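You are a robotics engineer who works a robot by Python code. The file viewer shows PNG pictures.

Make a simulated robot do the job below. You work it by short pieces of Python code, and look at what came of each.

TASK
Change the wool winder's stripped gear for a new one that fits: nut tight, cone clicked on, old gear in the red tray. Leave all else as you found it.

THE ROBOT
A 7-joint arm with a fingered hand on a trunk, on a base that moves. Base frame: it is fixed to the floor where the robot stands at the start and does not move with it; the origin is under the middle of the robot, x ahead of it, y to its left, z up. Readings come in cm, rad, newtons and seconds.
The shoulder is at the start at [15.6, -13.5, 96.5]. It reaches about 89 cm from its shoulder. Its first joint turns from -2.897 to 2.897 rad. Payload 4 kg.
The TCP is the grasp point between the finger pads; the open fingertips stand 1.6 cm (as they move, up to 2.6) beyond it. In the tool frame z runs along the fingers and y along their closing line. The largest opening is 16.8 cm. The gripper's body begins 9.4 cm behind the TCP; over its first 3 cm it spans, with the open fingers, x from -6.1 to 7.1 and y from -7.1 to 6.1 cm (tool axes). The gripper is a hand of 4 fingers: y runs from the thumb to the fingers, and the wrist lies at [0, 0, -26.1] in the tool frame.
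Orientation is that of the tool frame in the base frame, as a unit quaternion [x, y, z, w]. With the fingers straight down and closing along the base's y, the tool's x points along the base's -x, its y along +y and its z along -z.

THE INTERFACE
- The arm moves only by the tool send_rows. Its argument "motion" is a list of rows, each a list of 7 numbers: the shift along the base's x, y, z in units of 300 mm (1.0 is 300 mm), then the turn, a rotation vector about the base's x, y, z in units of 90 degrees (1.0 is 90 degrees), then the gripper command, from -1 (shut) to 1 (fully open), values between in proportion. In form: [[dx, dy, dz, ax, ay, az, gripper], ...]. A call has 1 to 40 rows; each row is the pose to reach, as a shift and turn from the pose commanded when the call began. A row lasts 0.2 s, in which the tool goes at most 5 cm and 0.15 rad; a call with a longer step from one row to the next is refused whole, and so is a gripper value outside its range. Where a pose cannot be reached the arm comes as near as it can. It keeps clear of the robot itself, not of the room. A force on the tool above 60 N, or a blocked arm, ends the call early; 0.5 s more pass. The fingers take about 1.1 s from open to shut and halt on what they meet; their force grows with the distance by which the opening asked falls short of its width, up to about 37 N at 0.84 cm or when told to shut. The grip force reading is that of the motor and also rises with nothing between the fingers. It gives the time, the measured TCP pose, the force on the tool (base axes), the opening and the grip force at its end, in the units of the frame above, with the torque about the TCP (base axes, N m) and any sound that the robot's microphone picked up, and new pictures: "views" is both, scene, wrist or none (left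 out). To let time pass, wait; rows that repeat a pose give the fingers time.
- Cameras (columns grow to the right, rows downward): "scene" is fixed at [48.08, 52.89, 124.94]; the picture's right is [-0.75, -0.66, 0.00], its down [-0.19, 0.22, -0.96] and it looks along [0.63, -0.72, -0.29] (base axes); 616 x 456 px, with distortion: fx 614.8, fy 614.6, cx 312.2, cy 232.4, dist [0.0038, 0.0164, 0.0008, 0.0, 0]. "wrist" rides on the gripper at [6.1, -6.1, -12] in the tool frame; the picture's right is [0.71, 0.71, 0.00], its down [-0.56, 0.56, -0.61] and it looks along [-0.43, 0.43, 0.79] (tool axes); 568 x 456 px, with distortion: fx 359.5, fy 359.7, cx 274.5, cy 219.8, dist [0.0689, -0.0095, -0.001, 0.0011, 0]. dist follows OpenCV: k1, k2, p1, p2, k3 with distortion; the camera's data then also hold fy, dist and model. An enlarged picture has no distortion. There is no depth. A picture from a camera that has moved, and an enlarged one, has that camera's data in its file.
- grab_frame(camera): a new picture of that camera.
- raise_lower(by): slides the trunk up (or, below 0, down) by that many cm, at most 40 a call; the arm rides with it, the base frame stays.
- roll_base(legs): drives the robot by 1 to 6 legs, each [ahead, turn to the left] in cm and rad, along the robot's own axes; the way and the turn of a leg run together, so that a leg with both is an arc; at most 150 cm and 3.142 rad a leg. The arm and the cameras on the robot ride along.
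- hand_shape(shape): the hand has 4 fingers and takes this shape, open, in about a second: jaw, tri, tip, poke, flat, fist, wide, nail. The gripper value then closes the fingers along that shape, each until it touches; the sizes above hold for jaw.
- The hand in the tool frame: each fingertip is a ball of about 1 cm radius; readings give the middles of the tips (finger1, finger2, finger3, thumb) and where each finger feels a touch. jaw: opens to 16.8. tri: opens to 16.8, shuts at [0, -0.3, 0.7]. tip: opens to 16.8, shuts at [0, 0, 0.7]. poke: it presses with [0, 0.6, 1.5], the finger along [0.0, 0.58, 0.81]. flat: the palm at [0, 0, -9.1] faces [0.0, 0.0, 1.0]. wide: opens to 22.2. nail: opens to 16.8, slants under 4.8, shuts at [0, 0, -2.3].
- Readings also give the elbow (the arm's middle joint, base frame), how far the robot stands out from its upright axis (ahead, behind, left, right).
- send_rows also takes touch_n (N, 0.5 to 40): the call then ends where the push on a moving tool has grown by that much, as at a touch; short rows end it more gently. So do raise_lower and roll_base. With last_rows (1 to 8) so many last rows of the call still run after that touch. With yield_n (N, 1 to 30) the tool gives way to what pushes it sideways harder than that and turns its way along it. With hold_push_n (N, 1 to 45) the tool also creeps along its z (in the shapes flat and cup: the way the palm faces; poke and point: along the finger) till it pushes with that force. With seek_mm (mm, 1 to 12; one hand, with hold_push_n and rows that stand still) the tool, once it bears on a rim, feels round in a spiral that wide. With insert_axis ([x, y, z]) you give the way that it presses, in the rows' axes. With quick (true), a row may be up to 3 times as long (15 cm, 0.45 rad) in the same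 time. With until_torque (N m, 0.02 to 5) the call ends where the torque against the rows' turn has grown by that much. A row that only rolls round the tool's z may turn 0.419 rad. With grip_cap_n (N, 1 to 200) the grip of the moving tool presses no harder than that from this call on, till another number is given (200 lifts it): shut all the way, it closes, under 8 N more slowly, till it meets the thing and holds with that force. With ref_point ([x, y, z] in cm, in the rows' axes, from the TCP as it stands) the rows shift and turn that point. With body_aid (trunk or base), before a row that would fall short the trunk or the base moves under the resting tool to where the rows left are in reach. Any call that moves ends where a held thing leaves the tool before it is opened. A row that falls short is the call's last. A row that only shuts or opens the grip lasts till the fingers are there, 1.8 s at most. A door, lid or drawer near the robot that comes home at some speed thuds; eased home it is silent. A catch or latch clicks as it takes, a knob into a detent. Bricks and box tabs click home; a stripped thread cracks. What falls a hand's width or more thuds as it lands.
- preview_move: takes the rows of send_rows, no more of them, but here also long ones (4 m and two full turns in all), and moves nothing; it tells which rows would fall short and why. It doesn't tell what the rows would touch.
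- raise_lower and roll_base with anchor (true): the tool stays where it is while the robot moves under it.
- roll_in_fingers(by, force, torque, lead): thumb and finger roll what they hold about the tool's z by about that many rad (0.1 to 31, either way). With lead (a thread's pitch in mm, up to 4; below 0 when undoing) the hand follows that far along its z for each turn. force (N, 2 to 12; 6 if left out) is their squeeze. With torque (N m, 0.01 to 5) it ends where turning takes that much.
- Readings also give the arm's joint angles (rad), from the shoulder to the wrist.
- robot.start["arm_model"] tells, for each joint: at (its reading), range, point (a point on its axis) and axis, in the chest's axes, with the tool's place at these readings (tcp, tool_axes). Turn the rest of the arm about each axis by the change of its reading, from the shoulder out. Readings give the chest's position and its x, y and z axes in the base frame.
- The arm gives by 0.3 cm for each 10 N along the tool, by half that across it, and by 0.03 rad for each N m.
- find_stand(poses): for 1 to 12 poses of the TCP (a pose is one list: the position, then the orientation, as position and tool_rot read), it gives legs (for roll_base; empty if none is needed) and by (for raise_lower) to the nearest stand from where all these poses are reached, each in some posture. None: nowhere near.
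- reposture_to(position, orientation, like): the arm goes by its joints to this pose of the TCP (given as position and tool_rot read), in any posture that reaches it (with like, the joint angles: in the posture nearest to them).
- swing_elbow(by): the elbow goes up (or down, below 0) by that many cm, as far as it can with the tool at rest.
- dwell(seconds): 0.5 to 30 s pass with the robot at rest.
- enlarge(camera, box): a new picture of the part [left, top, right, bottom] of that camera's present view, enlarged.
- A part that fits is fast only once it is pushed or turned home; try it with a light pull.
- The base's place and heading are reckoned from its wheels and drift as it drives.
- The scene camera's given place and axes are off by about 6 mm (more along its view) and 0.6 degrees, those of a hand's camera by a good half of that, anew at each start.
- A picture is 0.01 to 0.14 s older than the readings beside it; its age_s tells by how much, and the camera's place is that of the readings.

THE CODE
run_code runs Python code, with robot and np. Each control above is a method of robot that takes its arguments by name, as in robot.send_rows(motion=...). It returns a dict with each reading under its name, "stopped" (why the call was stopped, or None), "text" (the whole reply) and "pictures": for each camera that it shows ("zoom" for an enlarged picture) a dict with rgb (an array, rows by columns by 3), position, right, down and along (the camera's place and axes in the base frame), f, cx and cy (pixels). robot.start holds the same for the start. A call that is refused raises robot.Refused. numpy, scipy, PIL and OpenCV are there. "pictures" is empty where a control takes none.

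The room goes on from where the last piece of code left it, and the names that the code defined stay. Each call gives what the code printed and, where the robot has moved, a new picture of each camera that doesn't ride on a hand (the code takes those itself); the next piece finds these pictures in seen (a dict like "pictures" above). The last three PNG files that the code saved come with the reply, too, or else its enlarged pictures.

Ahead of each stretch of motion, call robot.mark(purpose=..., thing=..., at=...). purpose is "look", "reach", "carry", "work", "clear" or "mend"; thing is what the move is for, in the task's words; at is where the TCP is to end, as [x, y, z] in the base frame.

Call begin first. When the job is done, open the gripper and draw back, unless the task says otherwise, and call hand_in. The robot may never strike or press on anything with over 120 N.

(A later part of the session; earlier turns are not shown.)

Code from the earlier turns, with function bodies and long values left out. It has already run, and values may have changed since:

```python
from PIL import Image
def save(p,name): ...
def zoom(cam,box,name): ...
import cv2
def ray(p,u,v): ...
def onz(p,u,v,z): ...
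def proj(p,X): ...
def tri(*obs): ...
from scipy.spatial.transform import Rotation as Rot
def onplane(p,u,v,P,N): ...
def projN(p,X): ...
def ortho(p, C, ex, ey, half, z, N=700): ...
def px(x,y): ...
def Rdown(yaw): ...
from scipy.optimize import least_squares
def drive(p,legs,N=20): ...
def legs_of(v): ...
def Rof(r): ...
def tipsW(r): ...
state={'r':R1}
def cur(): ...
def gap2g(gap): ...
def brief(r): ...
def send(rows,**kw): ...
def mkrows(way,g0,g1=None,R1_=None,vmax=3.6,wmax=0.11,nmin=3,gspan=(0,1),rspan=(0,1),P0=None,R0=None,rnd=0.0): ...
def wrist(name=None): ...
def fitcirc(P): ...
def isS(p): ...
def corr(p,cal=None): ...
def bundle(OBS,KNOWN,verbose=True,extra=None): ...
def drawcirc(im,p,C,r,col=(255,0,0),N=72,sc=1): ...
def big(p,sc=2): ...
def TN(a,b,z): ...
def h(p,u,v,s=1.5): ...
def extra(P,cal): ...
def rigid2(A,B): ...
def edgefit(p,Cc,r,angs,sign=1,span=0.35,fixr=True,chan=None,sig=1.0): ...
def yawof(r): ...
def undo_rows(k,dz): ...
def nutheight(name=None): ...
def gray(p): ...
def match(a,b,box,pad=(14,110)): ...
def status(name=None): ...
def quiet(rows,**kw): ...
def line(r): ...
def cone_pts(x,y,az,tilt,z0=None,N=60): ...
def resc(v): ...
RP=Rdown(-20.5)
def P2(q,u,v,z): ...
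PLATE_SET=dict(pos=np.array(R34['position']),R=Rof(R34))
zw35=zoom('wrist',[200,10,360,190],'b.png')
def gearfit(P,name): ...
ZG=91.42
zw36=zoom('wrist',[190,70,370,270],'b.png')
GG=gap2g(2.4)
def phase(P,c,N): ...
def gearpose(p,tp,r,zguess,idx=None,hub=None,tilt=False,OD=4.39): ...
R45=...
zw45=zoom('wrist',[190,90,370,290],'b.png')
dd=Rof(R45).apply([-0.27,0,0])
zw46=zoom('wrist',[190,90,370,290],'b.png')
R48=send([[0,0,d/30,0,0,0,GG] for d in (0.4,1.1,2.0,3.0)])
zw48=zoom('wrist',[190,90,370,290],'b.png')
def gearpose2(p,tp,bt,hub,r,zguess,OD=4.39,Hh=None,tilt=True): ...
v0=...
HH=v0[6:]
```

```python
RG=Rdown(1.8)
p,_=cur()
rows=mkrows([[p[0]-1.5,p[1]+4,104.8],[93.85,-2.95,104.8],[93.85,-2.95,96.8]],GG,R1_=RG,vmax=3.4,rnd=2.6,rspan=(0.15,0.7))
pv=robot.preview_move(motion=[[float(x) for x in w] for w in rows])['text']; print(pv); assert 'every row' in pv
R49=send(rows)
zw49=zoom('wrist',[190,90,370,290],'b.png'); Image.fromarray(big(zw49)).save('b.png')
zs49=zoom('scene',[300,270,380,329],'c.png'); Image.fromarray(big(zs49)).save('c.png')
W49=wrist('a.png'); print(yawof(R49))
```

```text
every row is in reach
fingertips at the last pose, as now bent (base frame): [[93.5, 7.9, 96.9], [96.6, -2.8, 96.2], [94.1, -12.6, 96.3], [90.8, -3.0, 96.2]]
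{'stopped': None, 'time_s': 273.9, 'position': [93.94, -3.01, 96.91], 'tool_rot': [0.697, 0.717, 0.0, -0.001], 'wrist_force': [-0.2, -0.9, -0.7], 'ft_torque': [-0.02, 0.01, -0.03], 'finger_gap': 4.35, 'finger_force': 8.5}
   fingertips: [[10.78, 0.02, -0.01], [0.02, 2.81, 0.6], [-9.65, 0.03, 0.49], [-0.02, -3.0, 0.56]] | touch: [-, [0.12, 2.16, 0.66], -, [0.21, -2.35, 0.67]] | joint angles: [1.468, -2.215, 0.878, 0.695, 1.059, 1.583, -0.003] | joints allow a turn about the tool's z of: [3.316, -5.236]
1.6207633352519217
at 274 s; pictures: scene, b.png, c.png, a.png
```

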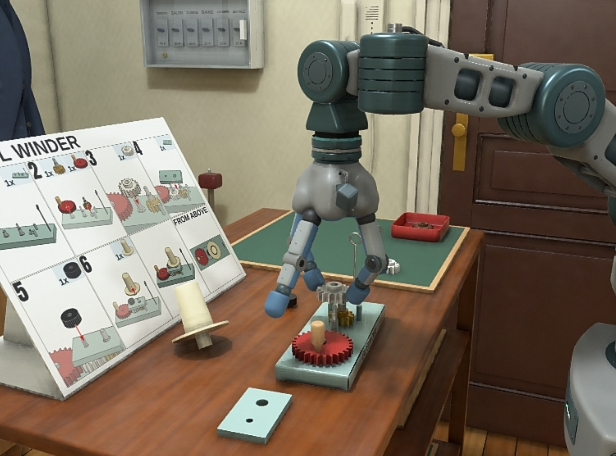

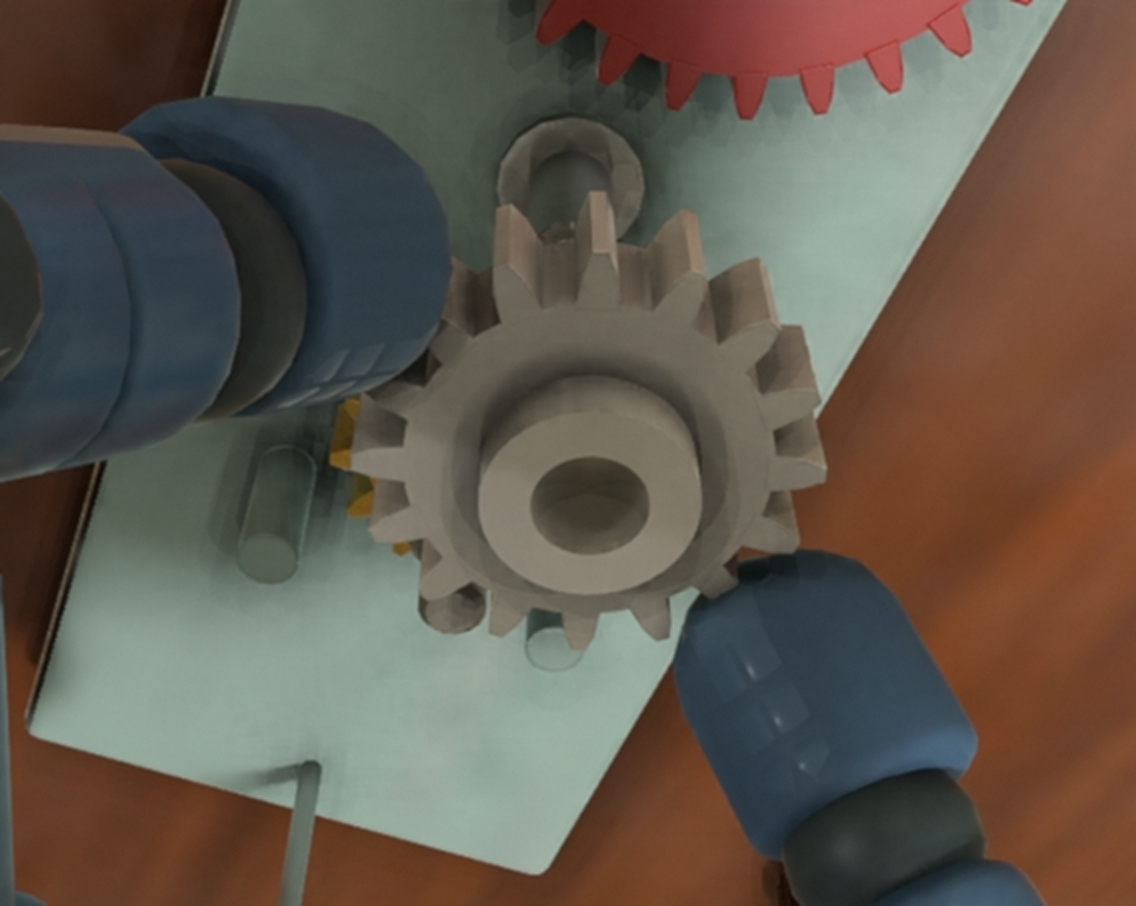

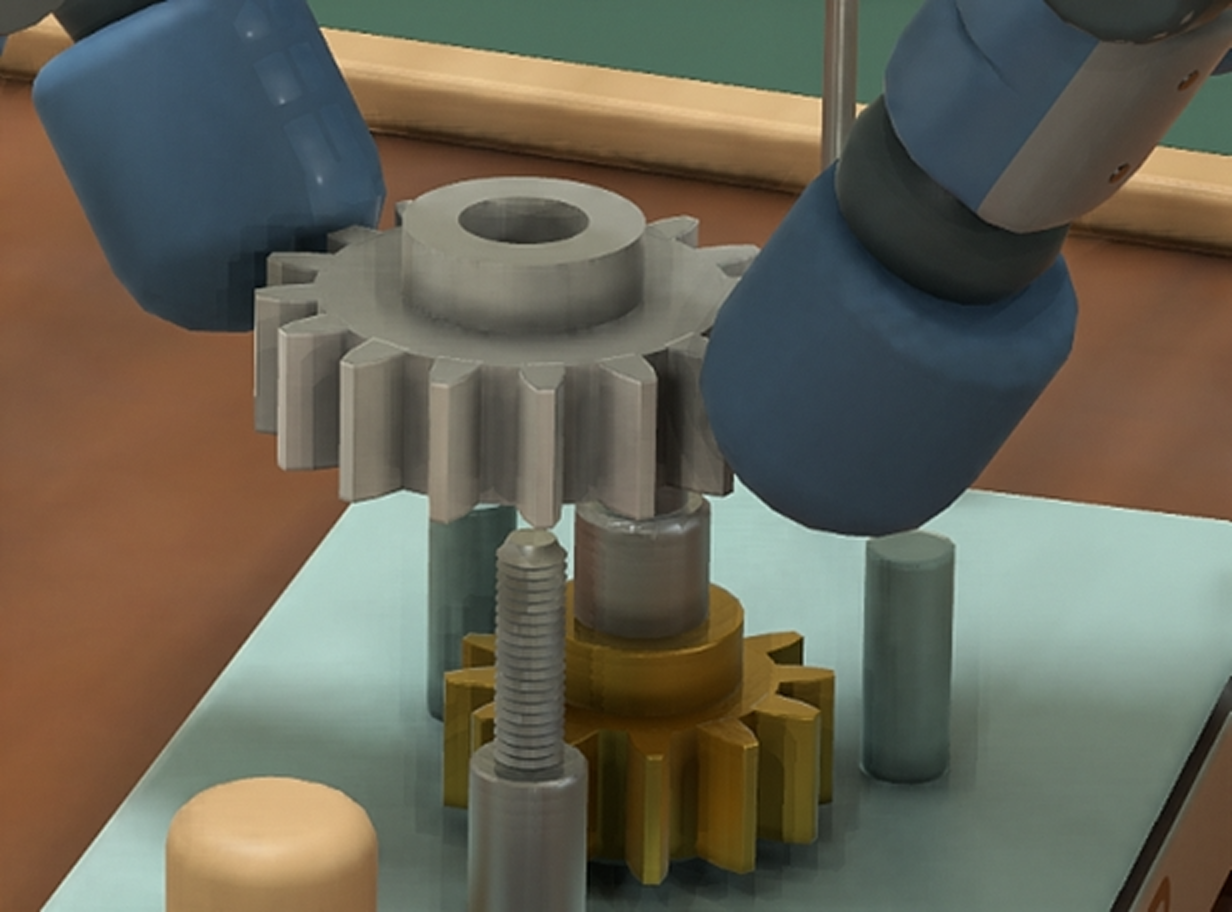

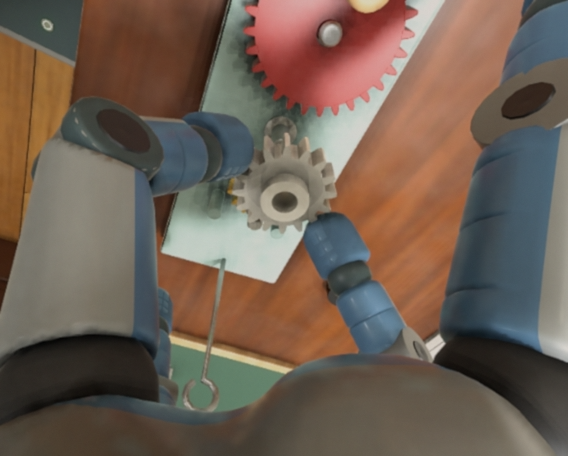

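```python
v=gearpose2(zw49,[(599,252),(695,274),(775,326),(818,398),(826,476),(795,547),(663,638),(579,650),(497,635),(424,595),(371,535),(351,462),(501,265)],[(504,204),(599,191),(689,209),(762,259),(801,327)],(590,504),R49,96.3,Hh=HH)
q=corr(zw49)
ax49=P2(q,571,183,90.19); post=P2(q,268,557,92.07); wb=P2(q,311,770,89.92); print('washer',ax49,'post',post,'wire',wb)
q=corr(zw36); print('ref: stud',P2(q,568,502,92.05),'post',P2(q,219,819,92.07))
q=corr(zw35); print('ref: stud',P2(q,564,447,92.05),'post',P2(q,276,723,92.07))
q=corr(zw49); Pr=[P2(q,u,v_,ZG) for u,v_ in [(964,54),(894,91),(819,112),(747,118),(675,108),(604,81),(542,40)]]
cr=[onz(corr(W49),330,33,91.8)]; print('red axle',cr[0],phase(Pr,cr[0],28))
q=corr(zs49); sA=P2(q,532,539,94.12); hubS=onplane(q,523/2-.25,220/2-.25,sA,np.array([0.63,-0.72,0])); print('scene: hub-stud',hubS-sA,(hubS-sA)@q['right'])
print('wrist: gear-axle',v[:3]-ax49,(v[:3]-ax49)@q['right'])
```

```text
gear [93.98 -2.76 96.25] tool [0.24 0.05 0.66] phase -0.3 vs yaw -1.9 tilt deg [ 0.38 -0.26] axis in tool (deg) [0.29 0.35] h [1.23 0.59] rms 1.04
washer [93.84 -2.76 90.19] post [94.25 -8.51 92.07] wire [ 98.37 -12.72  89.92]
ref: stud [93.97 -2.78 92.05] post [94.37 -8.5  92.07]
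ref: stud [93.85 -2.79 92.05] post [94.22 -8.52 92.07]
red axle [91.57  2.2  91.8 ] (np.float64(5.975696039269698), array([ -8. , -20.4, -33.1, -45.3, -57.7, -70.6, -83.1]), array([3.74, 3.75, 3.75, 3.75, 3.75, 3.74, 3.73]))
scene: hub-stud [0.07 0.06 2.79] -0.10080829547134759
wrist: gear-axle [ 0.14 -0.    6.06] -0.1078516511944188
at 274 s; pictures: none, as the robot has not moved
```

```python
R50=send([[-0.14/30,0,-z/30,0,0,0,GG] for z in (0.3,0.7,1.1,1.55,2.0,2.4,2.65)],touch_n=3)
zw50=zoom('wrist',[190,90,370,290],'b.png'); Image.fromarray(big(zw50)).save('b.png')
zs50=zoom('scene',[300,280,380,339],'c.png'); Image.fromarray(big(zs50)).save('c.png')
print(yawof(R50))
```

```text
{'stopped': None, 'time_s': 275.7, 'position': [93.91, -2.86, 94.1], 'tool_rot': [0.697, 0.717, 0.0, -0.001], 'wrist_force': [-0.6, -0.4, 0.2], 'ft_torque': [-0.03, -0.03, -0.01], 'finger_gap': 4.35, 'finger_force': 8.0}
   fingertips: [[10.78, 0.02, -0.01], [0.02, 2.81, 0.6], [-9.65, 0.03, 0.49], [-0.02, -3.0, 0.56]] | touch: [-, [0.09, 2.09, 0.62], -, [0.25, -2.23, 0.66]] | joint angles: [1.557, -2.29, 0.991, 0.583, 1.086, 1.583, -0.045] | joints allow a turn about the tool's z of: [3.316, -2.967]
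1.6207633352519217
at 276 s; pictures: scene, b.png, c.png
```

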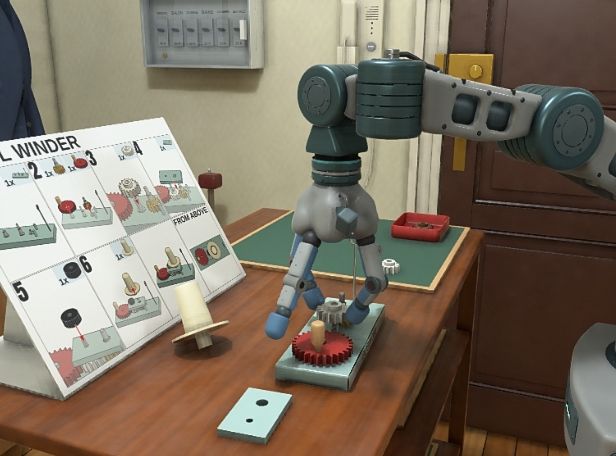

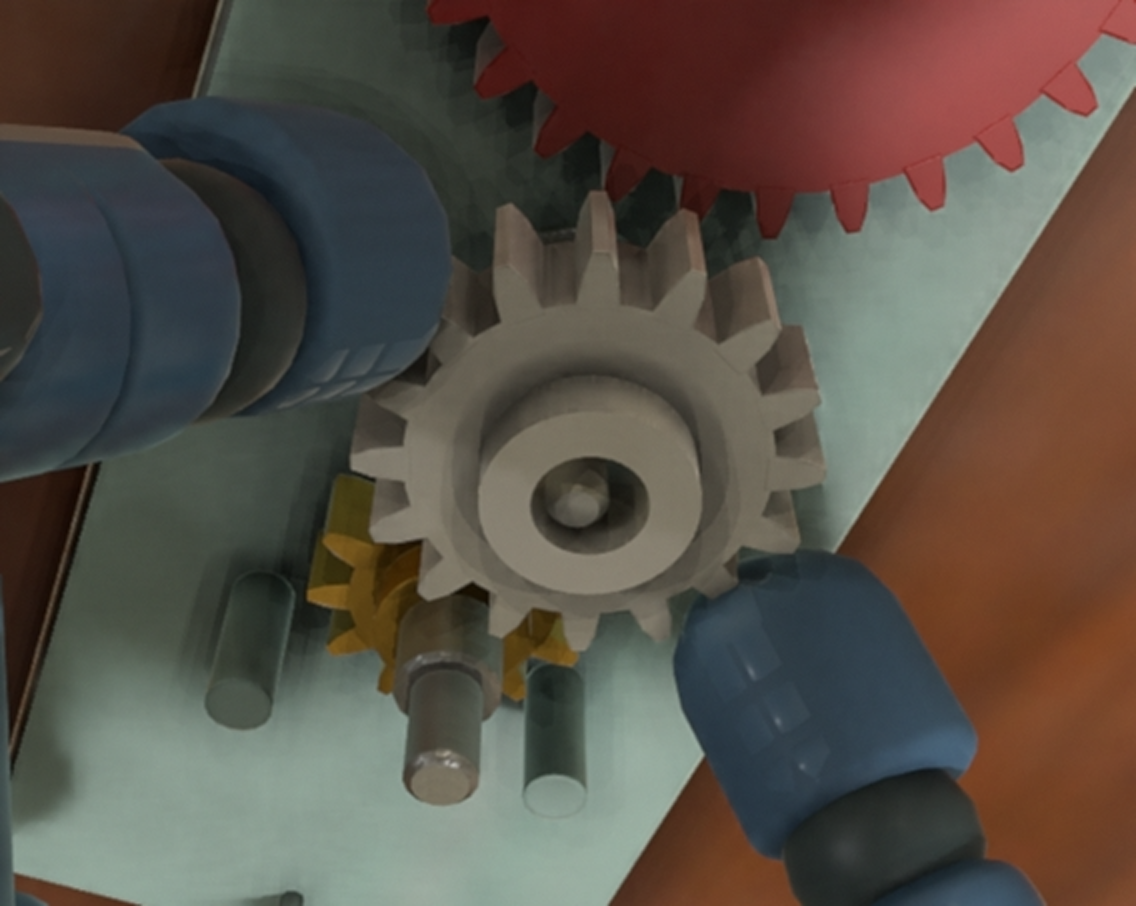

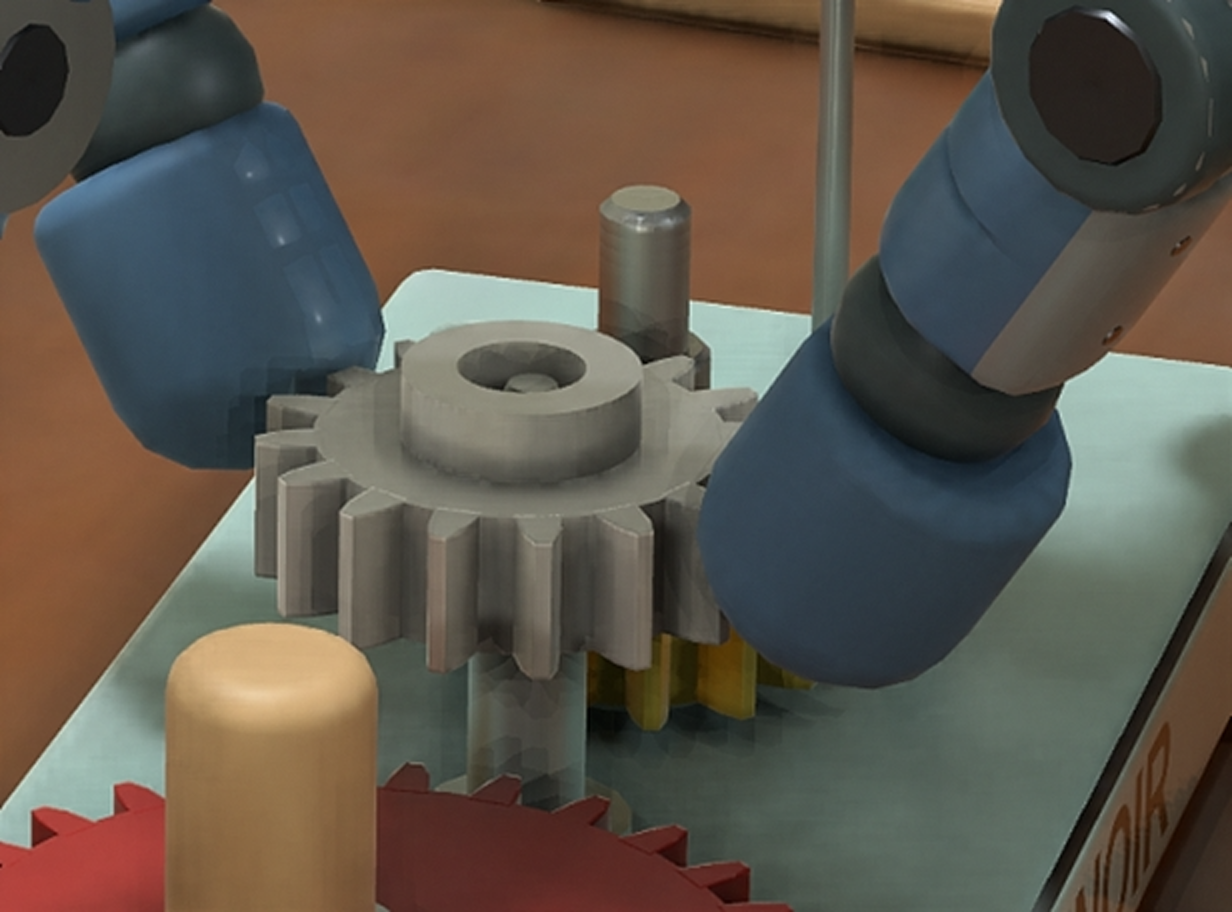

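```python
robot.mark(purpose='work',thing='new gear',at=[93.85,-3.0,92.05])
dx,dy=-0.03,-0.11
R51=send([[dx/30,dy/30,-z/30,0,0,0,GG] for z in (0,0.1,0.25,0.4,0.55,0.7,0.85,1.0,1.15,1.3,1.5,1.7,1.9,2.05,2.2,2.35)],touch_n=3)
zw51=zoom('wrist',[190,90,370,290],'b.png'); Image.fromarray(big(zw51)).save('b.png')
zs51=zoom('scene',[300,285,380,344],'c.png'); Image.fromarray(big(zs51)).save('c.png')
```

```text
{'stopped': "stopped in row 8: the force on the tool changed by as much as was asked; the commanded pose now lies on the row's line, as far along as the tool got", 'time_s': 277.8, 'position': [93.62, -3.2, 93.68], 'tool_rot': [0.698, 0.716, 0.0, -0.001], 'wrist_force': [0.9, -0.1, -0.1], 'ft_torque': [0.0, 0.01, 0.0], 'finger_gap': 4.34, 'finger_force': 7.6}
   fingertips: [[10.78, 0.02, -0.01], [0.03, 2.86, 0.63], [-9.65, 0.03, 0.49], [0.02, -2.87, 0.64]] | touch: [-, [0.11, 2.22, 0.6], -, [0.19, -2.15, 0.68]] | joint angles: [1.583, -2.311, 1.016, 0.559, 1.094, 1.581, -0.058] | joints allow a turn about the tool's z of: [3.316, -2.967] | stopped in row 8: the force on the tool changed by as much as was asked; the commanded pose now lies on the row's line, as far along as the tool got
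at 278 s; pictures: scene, b.png, c.png
```

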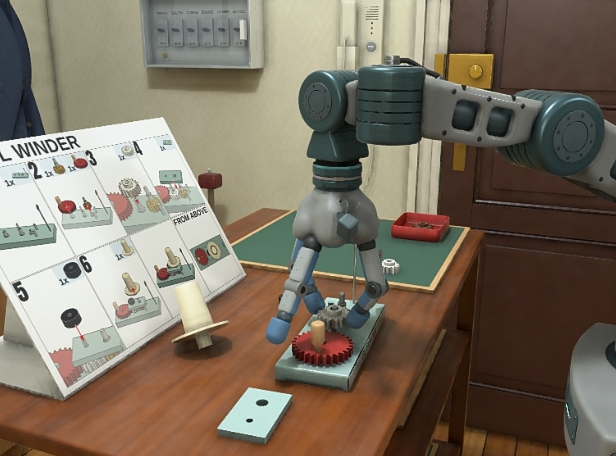

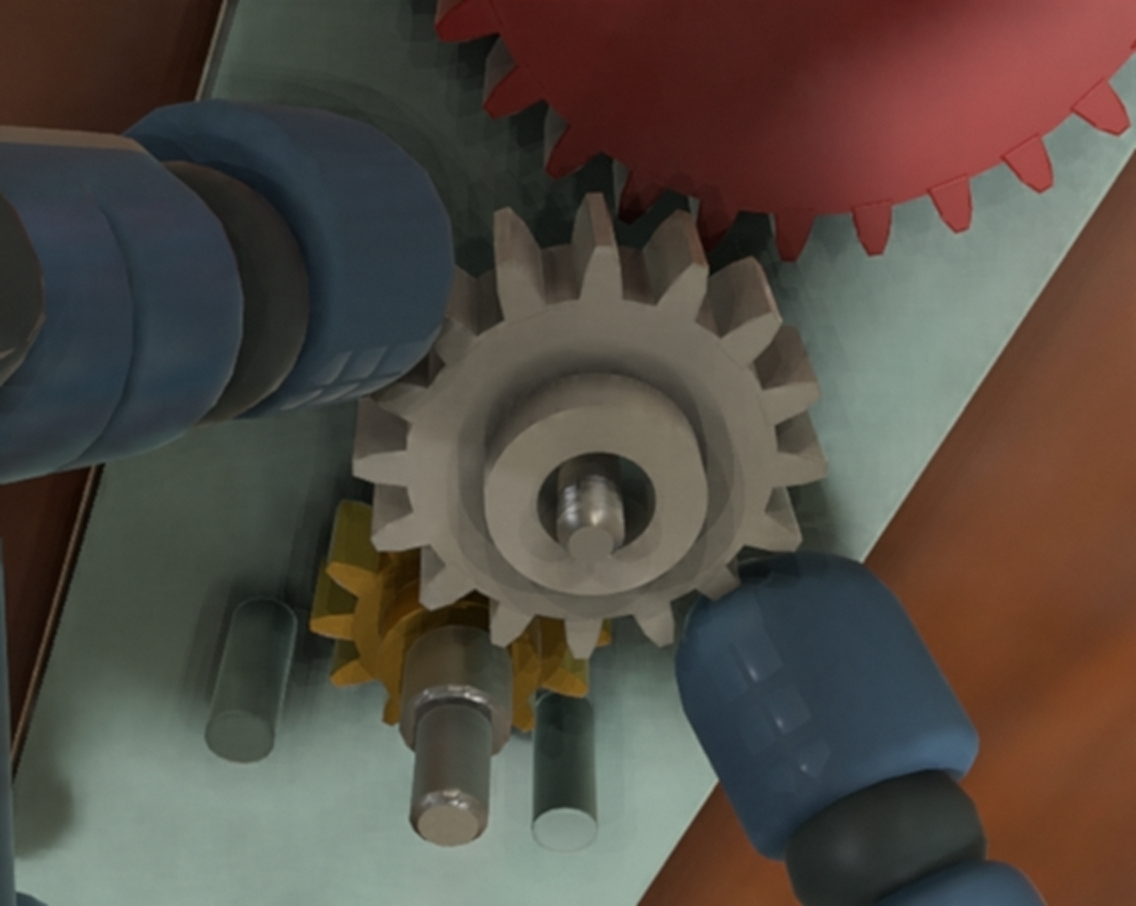

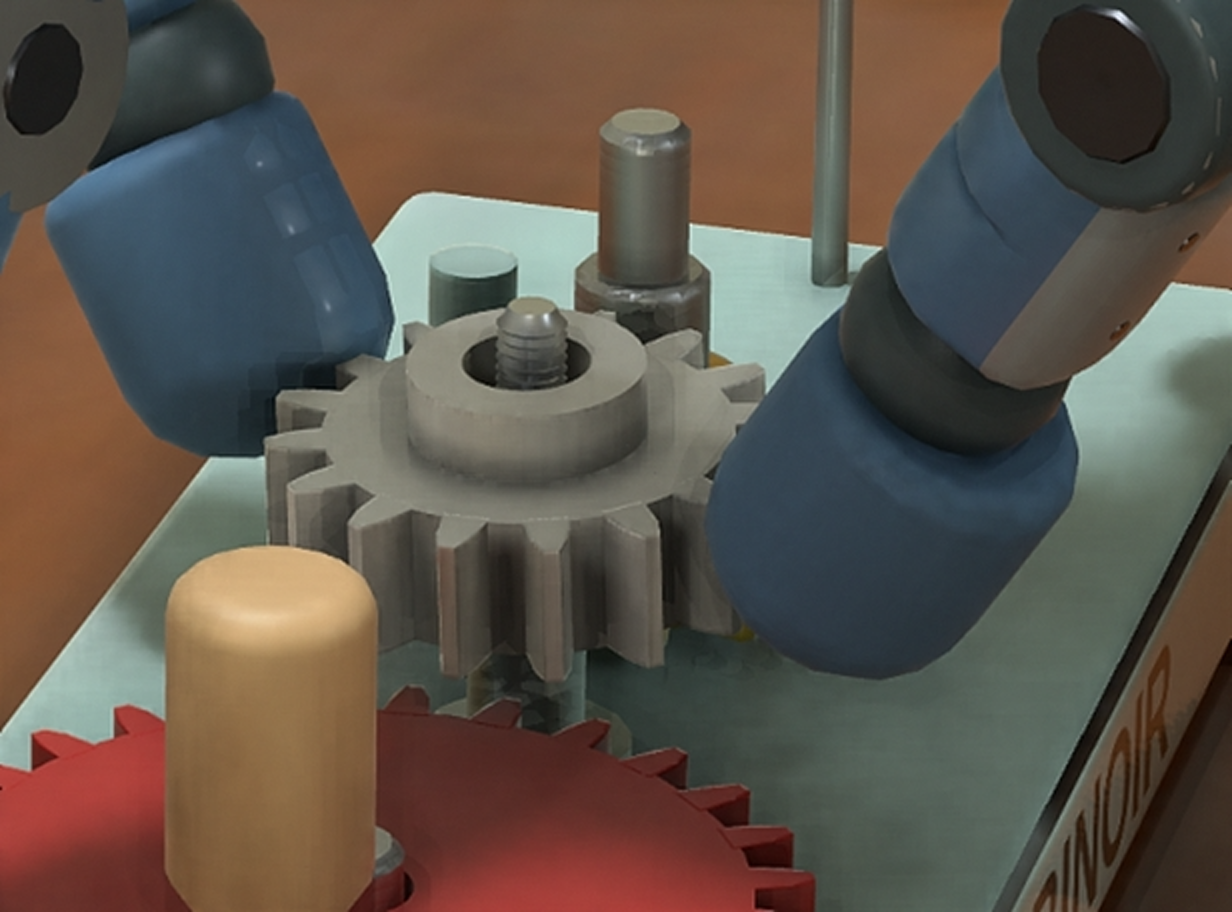

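```python
v=gearpose2(zw51,[(604,246),(699,266),(777,318),(817,394),(825,472),(796,546),(666,643),(582,656),(499,644),(426,605),(375,545),(354,469),(505,262)],[(503,208),(596,193),(684,210),(755,258)],(596,503),R51,93,Hh=HH)
q=corr(zw51); sW=P2(q,591,541,94.12); print('stud',sW,'spindle',P2(q,448,822,94.35),'post',P2(q,240,736,92.07))
Rt=Rot.from_rotvec([v[4],v[5],0]); bot=v[:3]+Rt.apply([0,0,-1.23]); top=v[:3]+Rt.apply([0,0,0.59]); print('bore bottom',bot,bot-sW,'top',top,top-sW)
q=corr(zs51); sA=P2(q,532,306,94.12)
def ov(im,p,v,col=(255,0,0)):
    q=corr(p); Rt=Rot.from_rotvec([v[4],v[5],0]); a=np.radians(v[3]+22.5*np.arange(16))
    X=np.vstack([v[:3]+Rt.apply(np.c_[2.195*np.cos(a),2.195*np.sin(a),0*a+dz]) for dz in (0,-1.23)]+[v[:3]+Rt.apply(np.c_[r_*np.cos(a),r_*np.sin(a),0*a+0.59]) for r_ in (1.0,0.53)])
    u,w=projN(q,X)
    for x,y in zip(u,w): cv2.circle(im,(int(x*2+.5),int(y*2+.5)),3,col,-1)
vv=v.copy(); vv[:3]+=sA-sW
im=big(zs51); ov(im,zs51,vv); Image.fromarray(im).save('a.png')
```

```text
gear [93.79 -2.79 92.99] tool [0.4  0.18 0.69] phase -0.5 vs yaw -1.9 tilt deg [-3.77 -0.37] axis in tool (deg) [-3.86  0.36] h [1.23 0.59] rms 1.16
stud [93.78 -2.81 94.12] spindle [95.2  -6.05 94.35] post [94.19 -8.54 92.07]
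bore bottom [93.8  -2.87 91.77] [ 0.02 -0.06 -2.35] top [93.79 -2.75 93.58] [ 0.01  0.06 -0.54]
at 278 s; pictures: a.png
```

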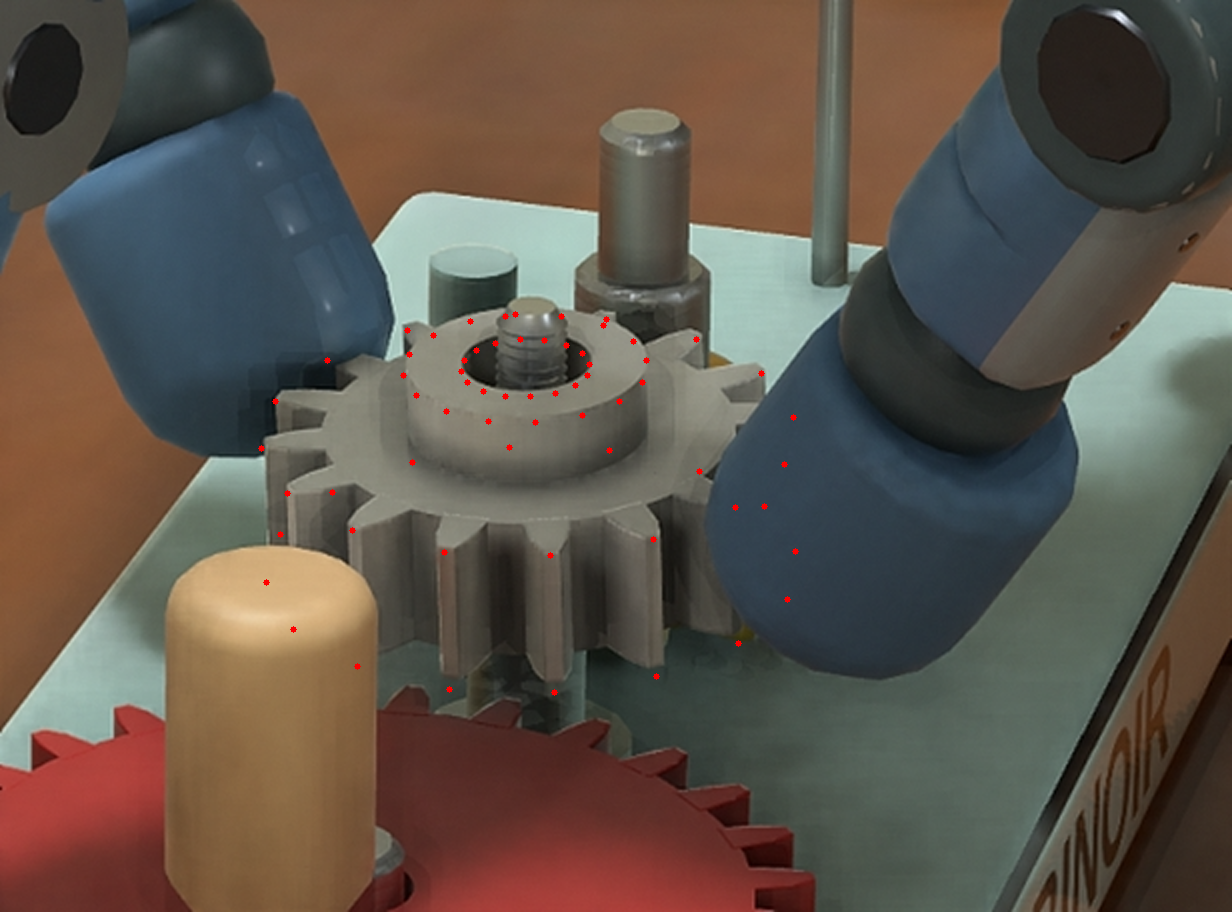

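```python
R52=send([[0,0,-z/30,0,0,0,GG] for z in np.arange(0.12,1.85,0.13)],touch_n=4)
zw52=zoom('wrist',[190,90,370,290],'b.png'); Image.fromarray(big(zw52)).save('b.png')
zs52=zoom('scene',[300,285,380,344],'c.png'); Image.fromarray(big(zs52)).save('c.png')
```

```text
{'stopped': None, 'time_s': 280.8, 'position': [93.74, -2.95, 91.74], 'tool_rot': [0.698, 0.716, 0.0, -0.001], 'wrist_force': [0.4, 0.2, 2.1], 'ft_torque': [0.0, 0.0, -0.03], 'finger_gap': 4.34, 'finger_force': 8.3}
   fingertips: [[10.78, 0.02, -0.01], [0.03, 2.86, 0.63], [-9.65, 0.03, 0.49], [0.02, -2.87, 0.64]] | touch: [-, [0.11, 2.21, 0.62], -, [0.22, -2.16, 0.63]] | joint angles: [1.613, -2.337, 1.087, 0.487, 1.15, 1.583, -0.119] | joints allow a turn about the tool's z of: [3.316, -2.793]
at 281 s; pictures: scene, b.png, c.png
```

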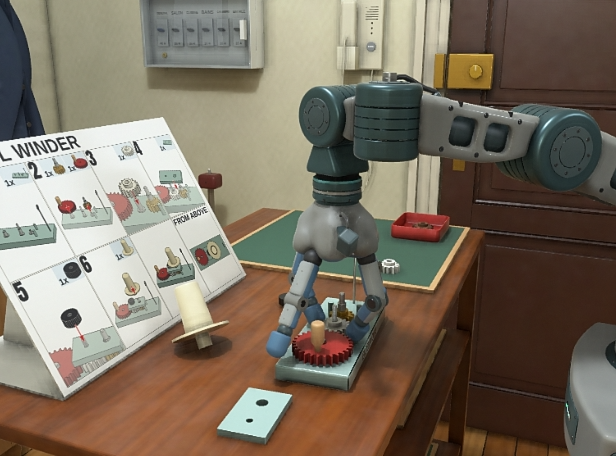

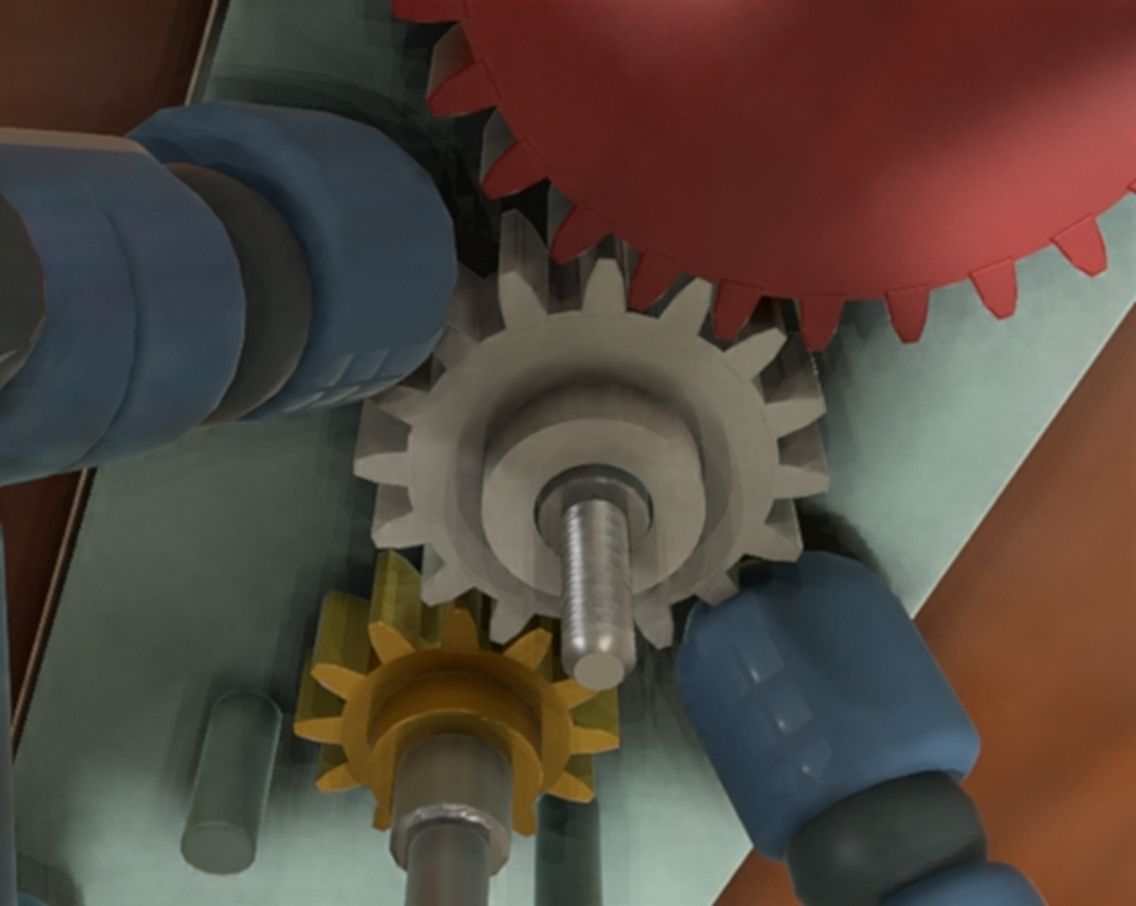

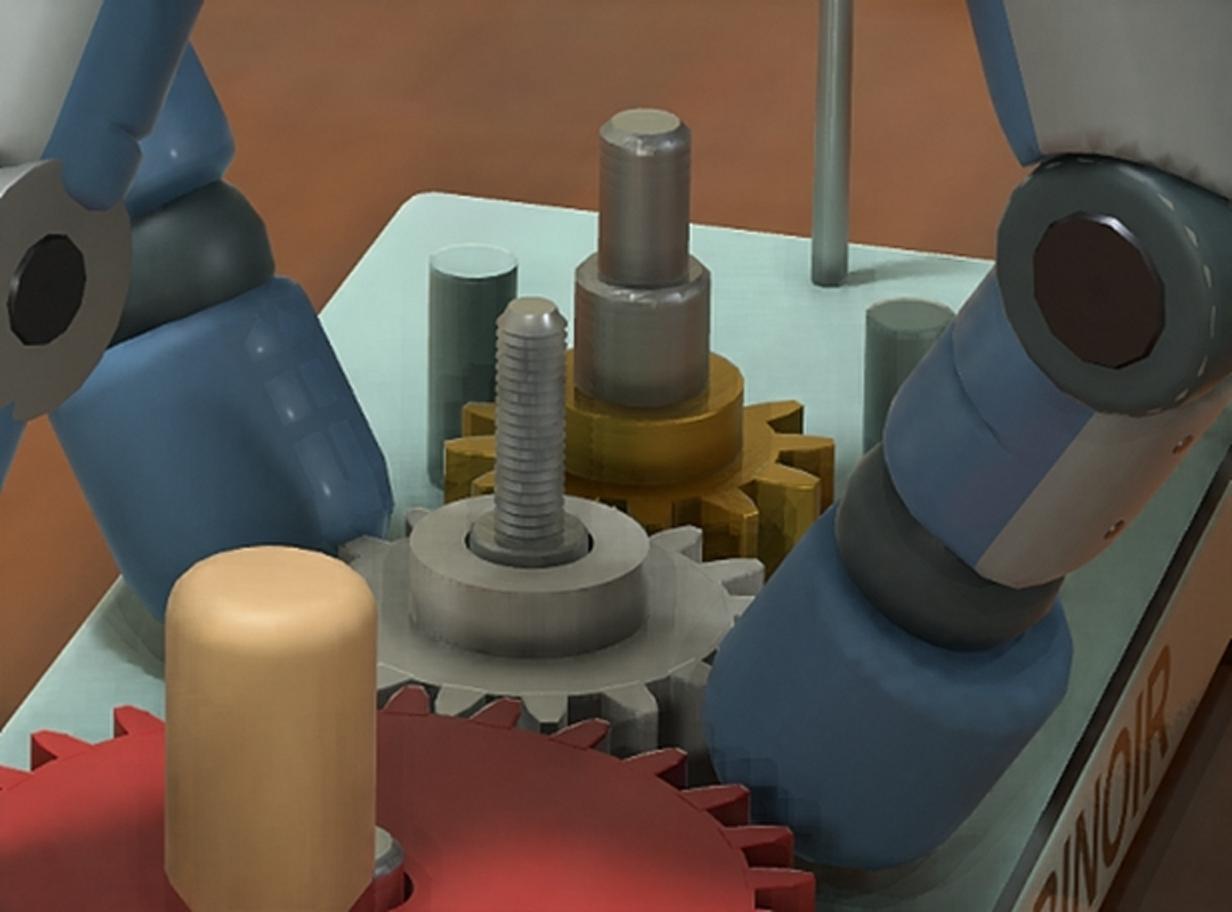

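```python
robot.mark(purpose='clear',thing='new gear',at=[93.8,-2.9,98.5])
R53=send([[0,0,0,0,0,0,gap2g(5.6)]]*3)
zw53=zoom('wrist',[190,90,370,290],'a.png')
PS=PLATE_SET['pos']
robot.mark(purpose='reach',thing='cover plate',at=[PS[0],PS[1],89.7])
p,_=cur()
rows=mkrows([[p[0],p[1],98.8],[PS[0],PS[1],98.8],[PS[0],PS[1],94.5]],gap2g(5.6),1.0,R1_=RP,vmax=3.0,rnd=2.0,rspan=(0.25,0.9),gspan=(0.3,0.9))
R54=send(rows)
if not R54['stopped']:
    r=robot.hand_shape(shape='jaw'); state['r']=r; R54=r; brief(r)
W54=wrist()
zw54=zoom('wrist',[190,40,370,240],'b.png'); Image.fromarray(big(zw54)).save('b.png')
zs54=zoom('scene',[300,285,380,344],'c.png')
```

```text
{'stopped': None, 'time_s': 282.6, 'position': [93.72, -2.96, 91.69], 'tool_rot': [0.697, 0.717, 0.0, -0.001], 'wrist_force': [-0.6, 0.3, 1.2], 'ft_torque': [0.0, 0.02, -0.01], 'finger_gap': 5.56, 'finger_force': 0.0}
   mean force: [0.21, -0.25, 1.0] | fingertips: [[12.41, -0.01, -1.25], [0.02, 3.72, 0.71], [-12.37, -0.07, -1.2], [-0.01, -3.65, 0.67]] | touch: [-, [-0.19, 3.92, 1.83], -, [-0.12, -3.9, 1.77]] | joint angles: [1.609, -2.337, 1.091, 0.483, 1.159, 1.583, -0.124] | joints allow a turn about the tool's z of: [3.316, -2.793]
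{'stopped': None, 'time_s': 285.5, 'position': [89.58, 15.0, 94.64], 'tool_rot': [0.821, 0.571, 0.001, 0.003], 'wrist_force': [0.4, 0.1, 0.5], 'ft_torque': [-0.03, -0.02, 0.02], 'finger_gap': 16.77, 'finger_force': 0.1}
   fingertips: [[12.41, -0.01, -1.25], [-0.06, 9.3, 0.74], [-12.37, -0.07, -1.2], [-0.04, -9.29, 0.79]] | joint angles: [0.564, -1.644, 0.965, 0.611, 1.225, 1.576, 0.545] | joints allow a turn about the tool's z of: [2.618, -5.934]
{'stopped': None, 'time_s': 286.4, 'position': [89.58, 14.99, 94.69], 'tool_rot': [0.821, 0.571, 0.0, 0.002], 'wrist_force': [-0.5, 0.2, -0.2], 'ft_torque': [-0.07, 0.02, 0.0], 'finger_gap': 16.8, 'finger_force': 0.0}
   fingertips: [[9.5, 0.01, 0.65], [-0.06, 9.3, 0.74], [-9.38, -0.05, 0.58], [-0.04, -9.29, 0.79]] | joint angles: [0.565, -1.644, 0.963, 0.611, 1.225, 1.576, 0.545]
at 286 s; pictures: scene, a.png, b.png, c.png
```

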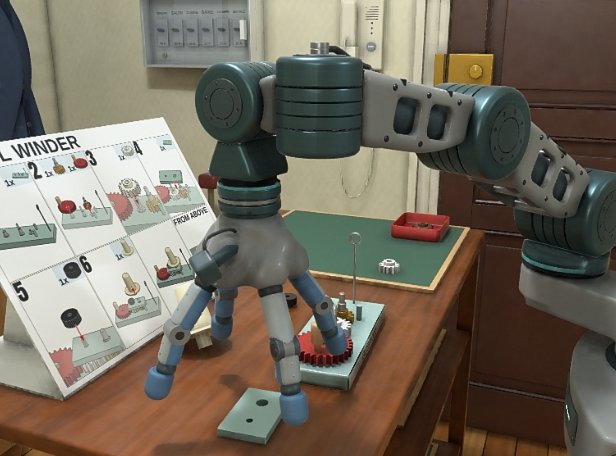

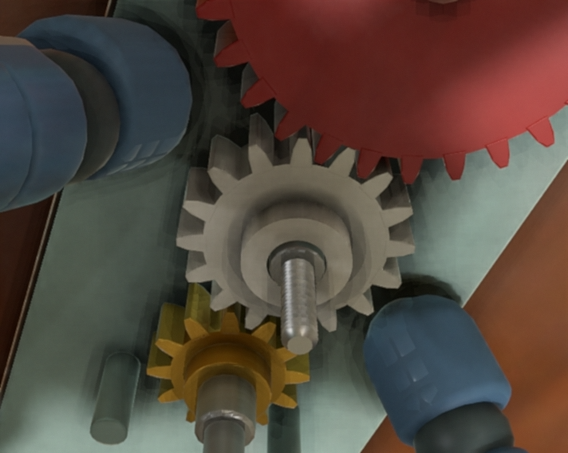

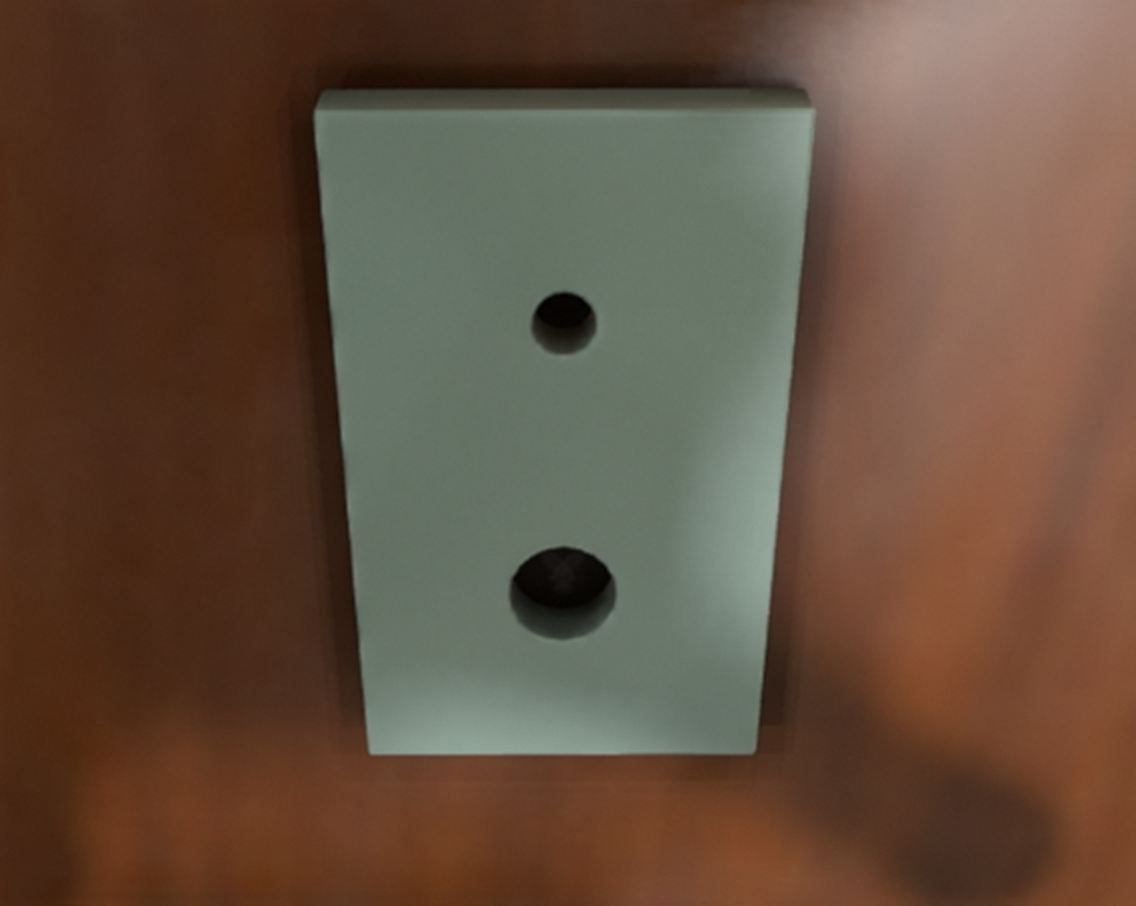

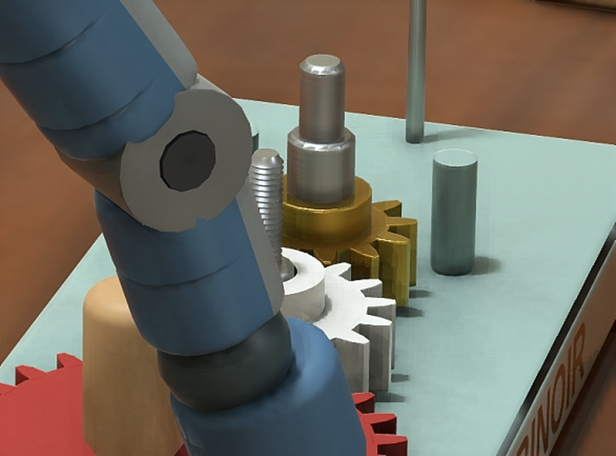

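```python
q=corr(zw54)
pts=dict(a=(314,110),b=(816,110),c=(756,754),d=(369,754),hs=(564,323),hb=(563,593))
for z in (88.7,88.9):
    X={k:P2(q,*uv,z) for k,uv in pts.items()}; cen=(X['a']+X['b']+X['c']+X['d'])/4; ax_=(X['c']+X['d']-X['a']-X['b'])/2; L=np.linalg.norm(ax_); e=ax_/L
    print(z,cen,'L',L,'W',np.linalg.norm(X['a']-X['b']),np.linalg.norm(X['c']-X['d']),'az',np.degrees(np.arctan2(e[1],e[0])),(X['hs']-cen)@e,(X['hb']-cen)@e)
X={k:P2(q,*uv,88.85) for k,uv in pts.items()}; cen=(X['a']+X['b']+X['c']+X['d'])/4
rows=mkrows([[cen[0],cen[1],90.6]],1.0,gap2g(10.2),vmax=1.3,gspan=(0,0.6))
R55=send(rows)
zw55=zoom('wrist',[190,85,370,285],'b.png'); Image.fromarray(big(zw55)).save('b.png')
print(tipsW(R55))
```

```text
88.7 [89.87 14.76 88.7 ] L 8.296123699800209 W 5.218834318759574 5.225482996936356 az -65.35358764168961 -1.861445190462491 1.6415267378510516
88.9 [89.83 14.85 88.9 ] L 8.204131188262703 W 5.160964680642631 5.167539634194994 az -65.3535876416896 -1.8408043436819532 1.6233244818535197
{'stopped': None, 'time_s': 288.0, 'position': [89.69, 14.86, 90.57], 'tool_rot': [0.821, 0.571, 0.0, 0.002], 'wrist_force': [-0.5, -0.2, -0.1], 'ft_torque': [0.01, 0.01, 0.02], 'finger_gap': 10.06, 'finger_force': 0.0}
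   fingertips: [[6.02, 0.04, 0.72], [-0.04, 5.81, 0.68], [-6.08, 0.06, 0.7], [-0.01, -5.93, 0.7]] | joint angles: [0.695, -1.763, 1.14, 0.436, 1.18, 1.576, 0.578] | joints allow a turn about the tool's z of: [2.618, -5.934]
[[91.82 20.49 89.84]
 [95.12 12.8  89.91]
 [87.63  9.14 89.88]
 [84.13 16.91 89.85]]
at 288 s; pictures: scene, b.png
```

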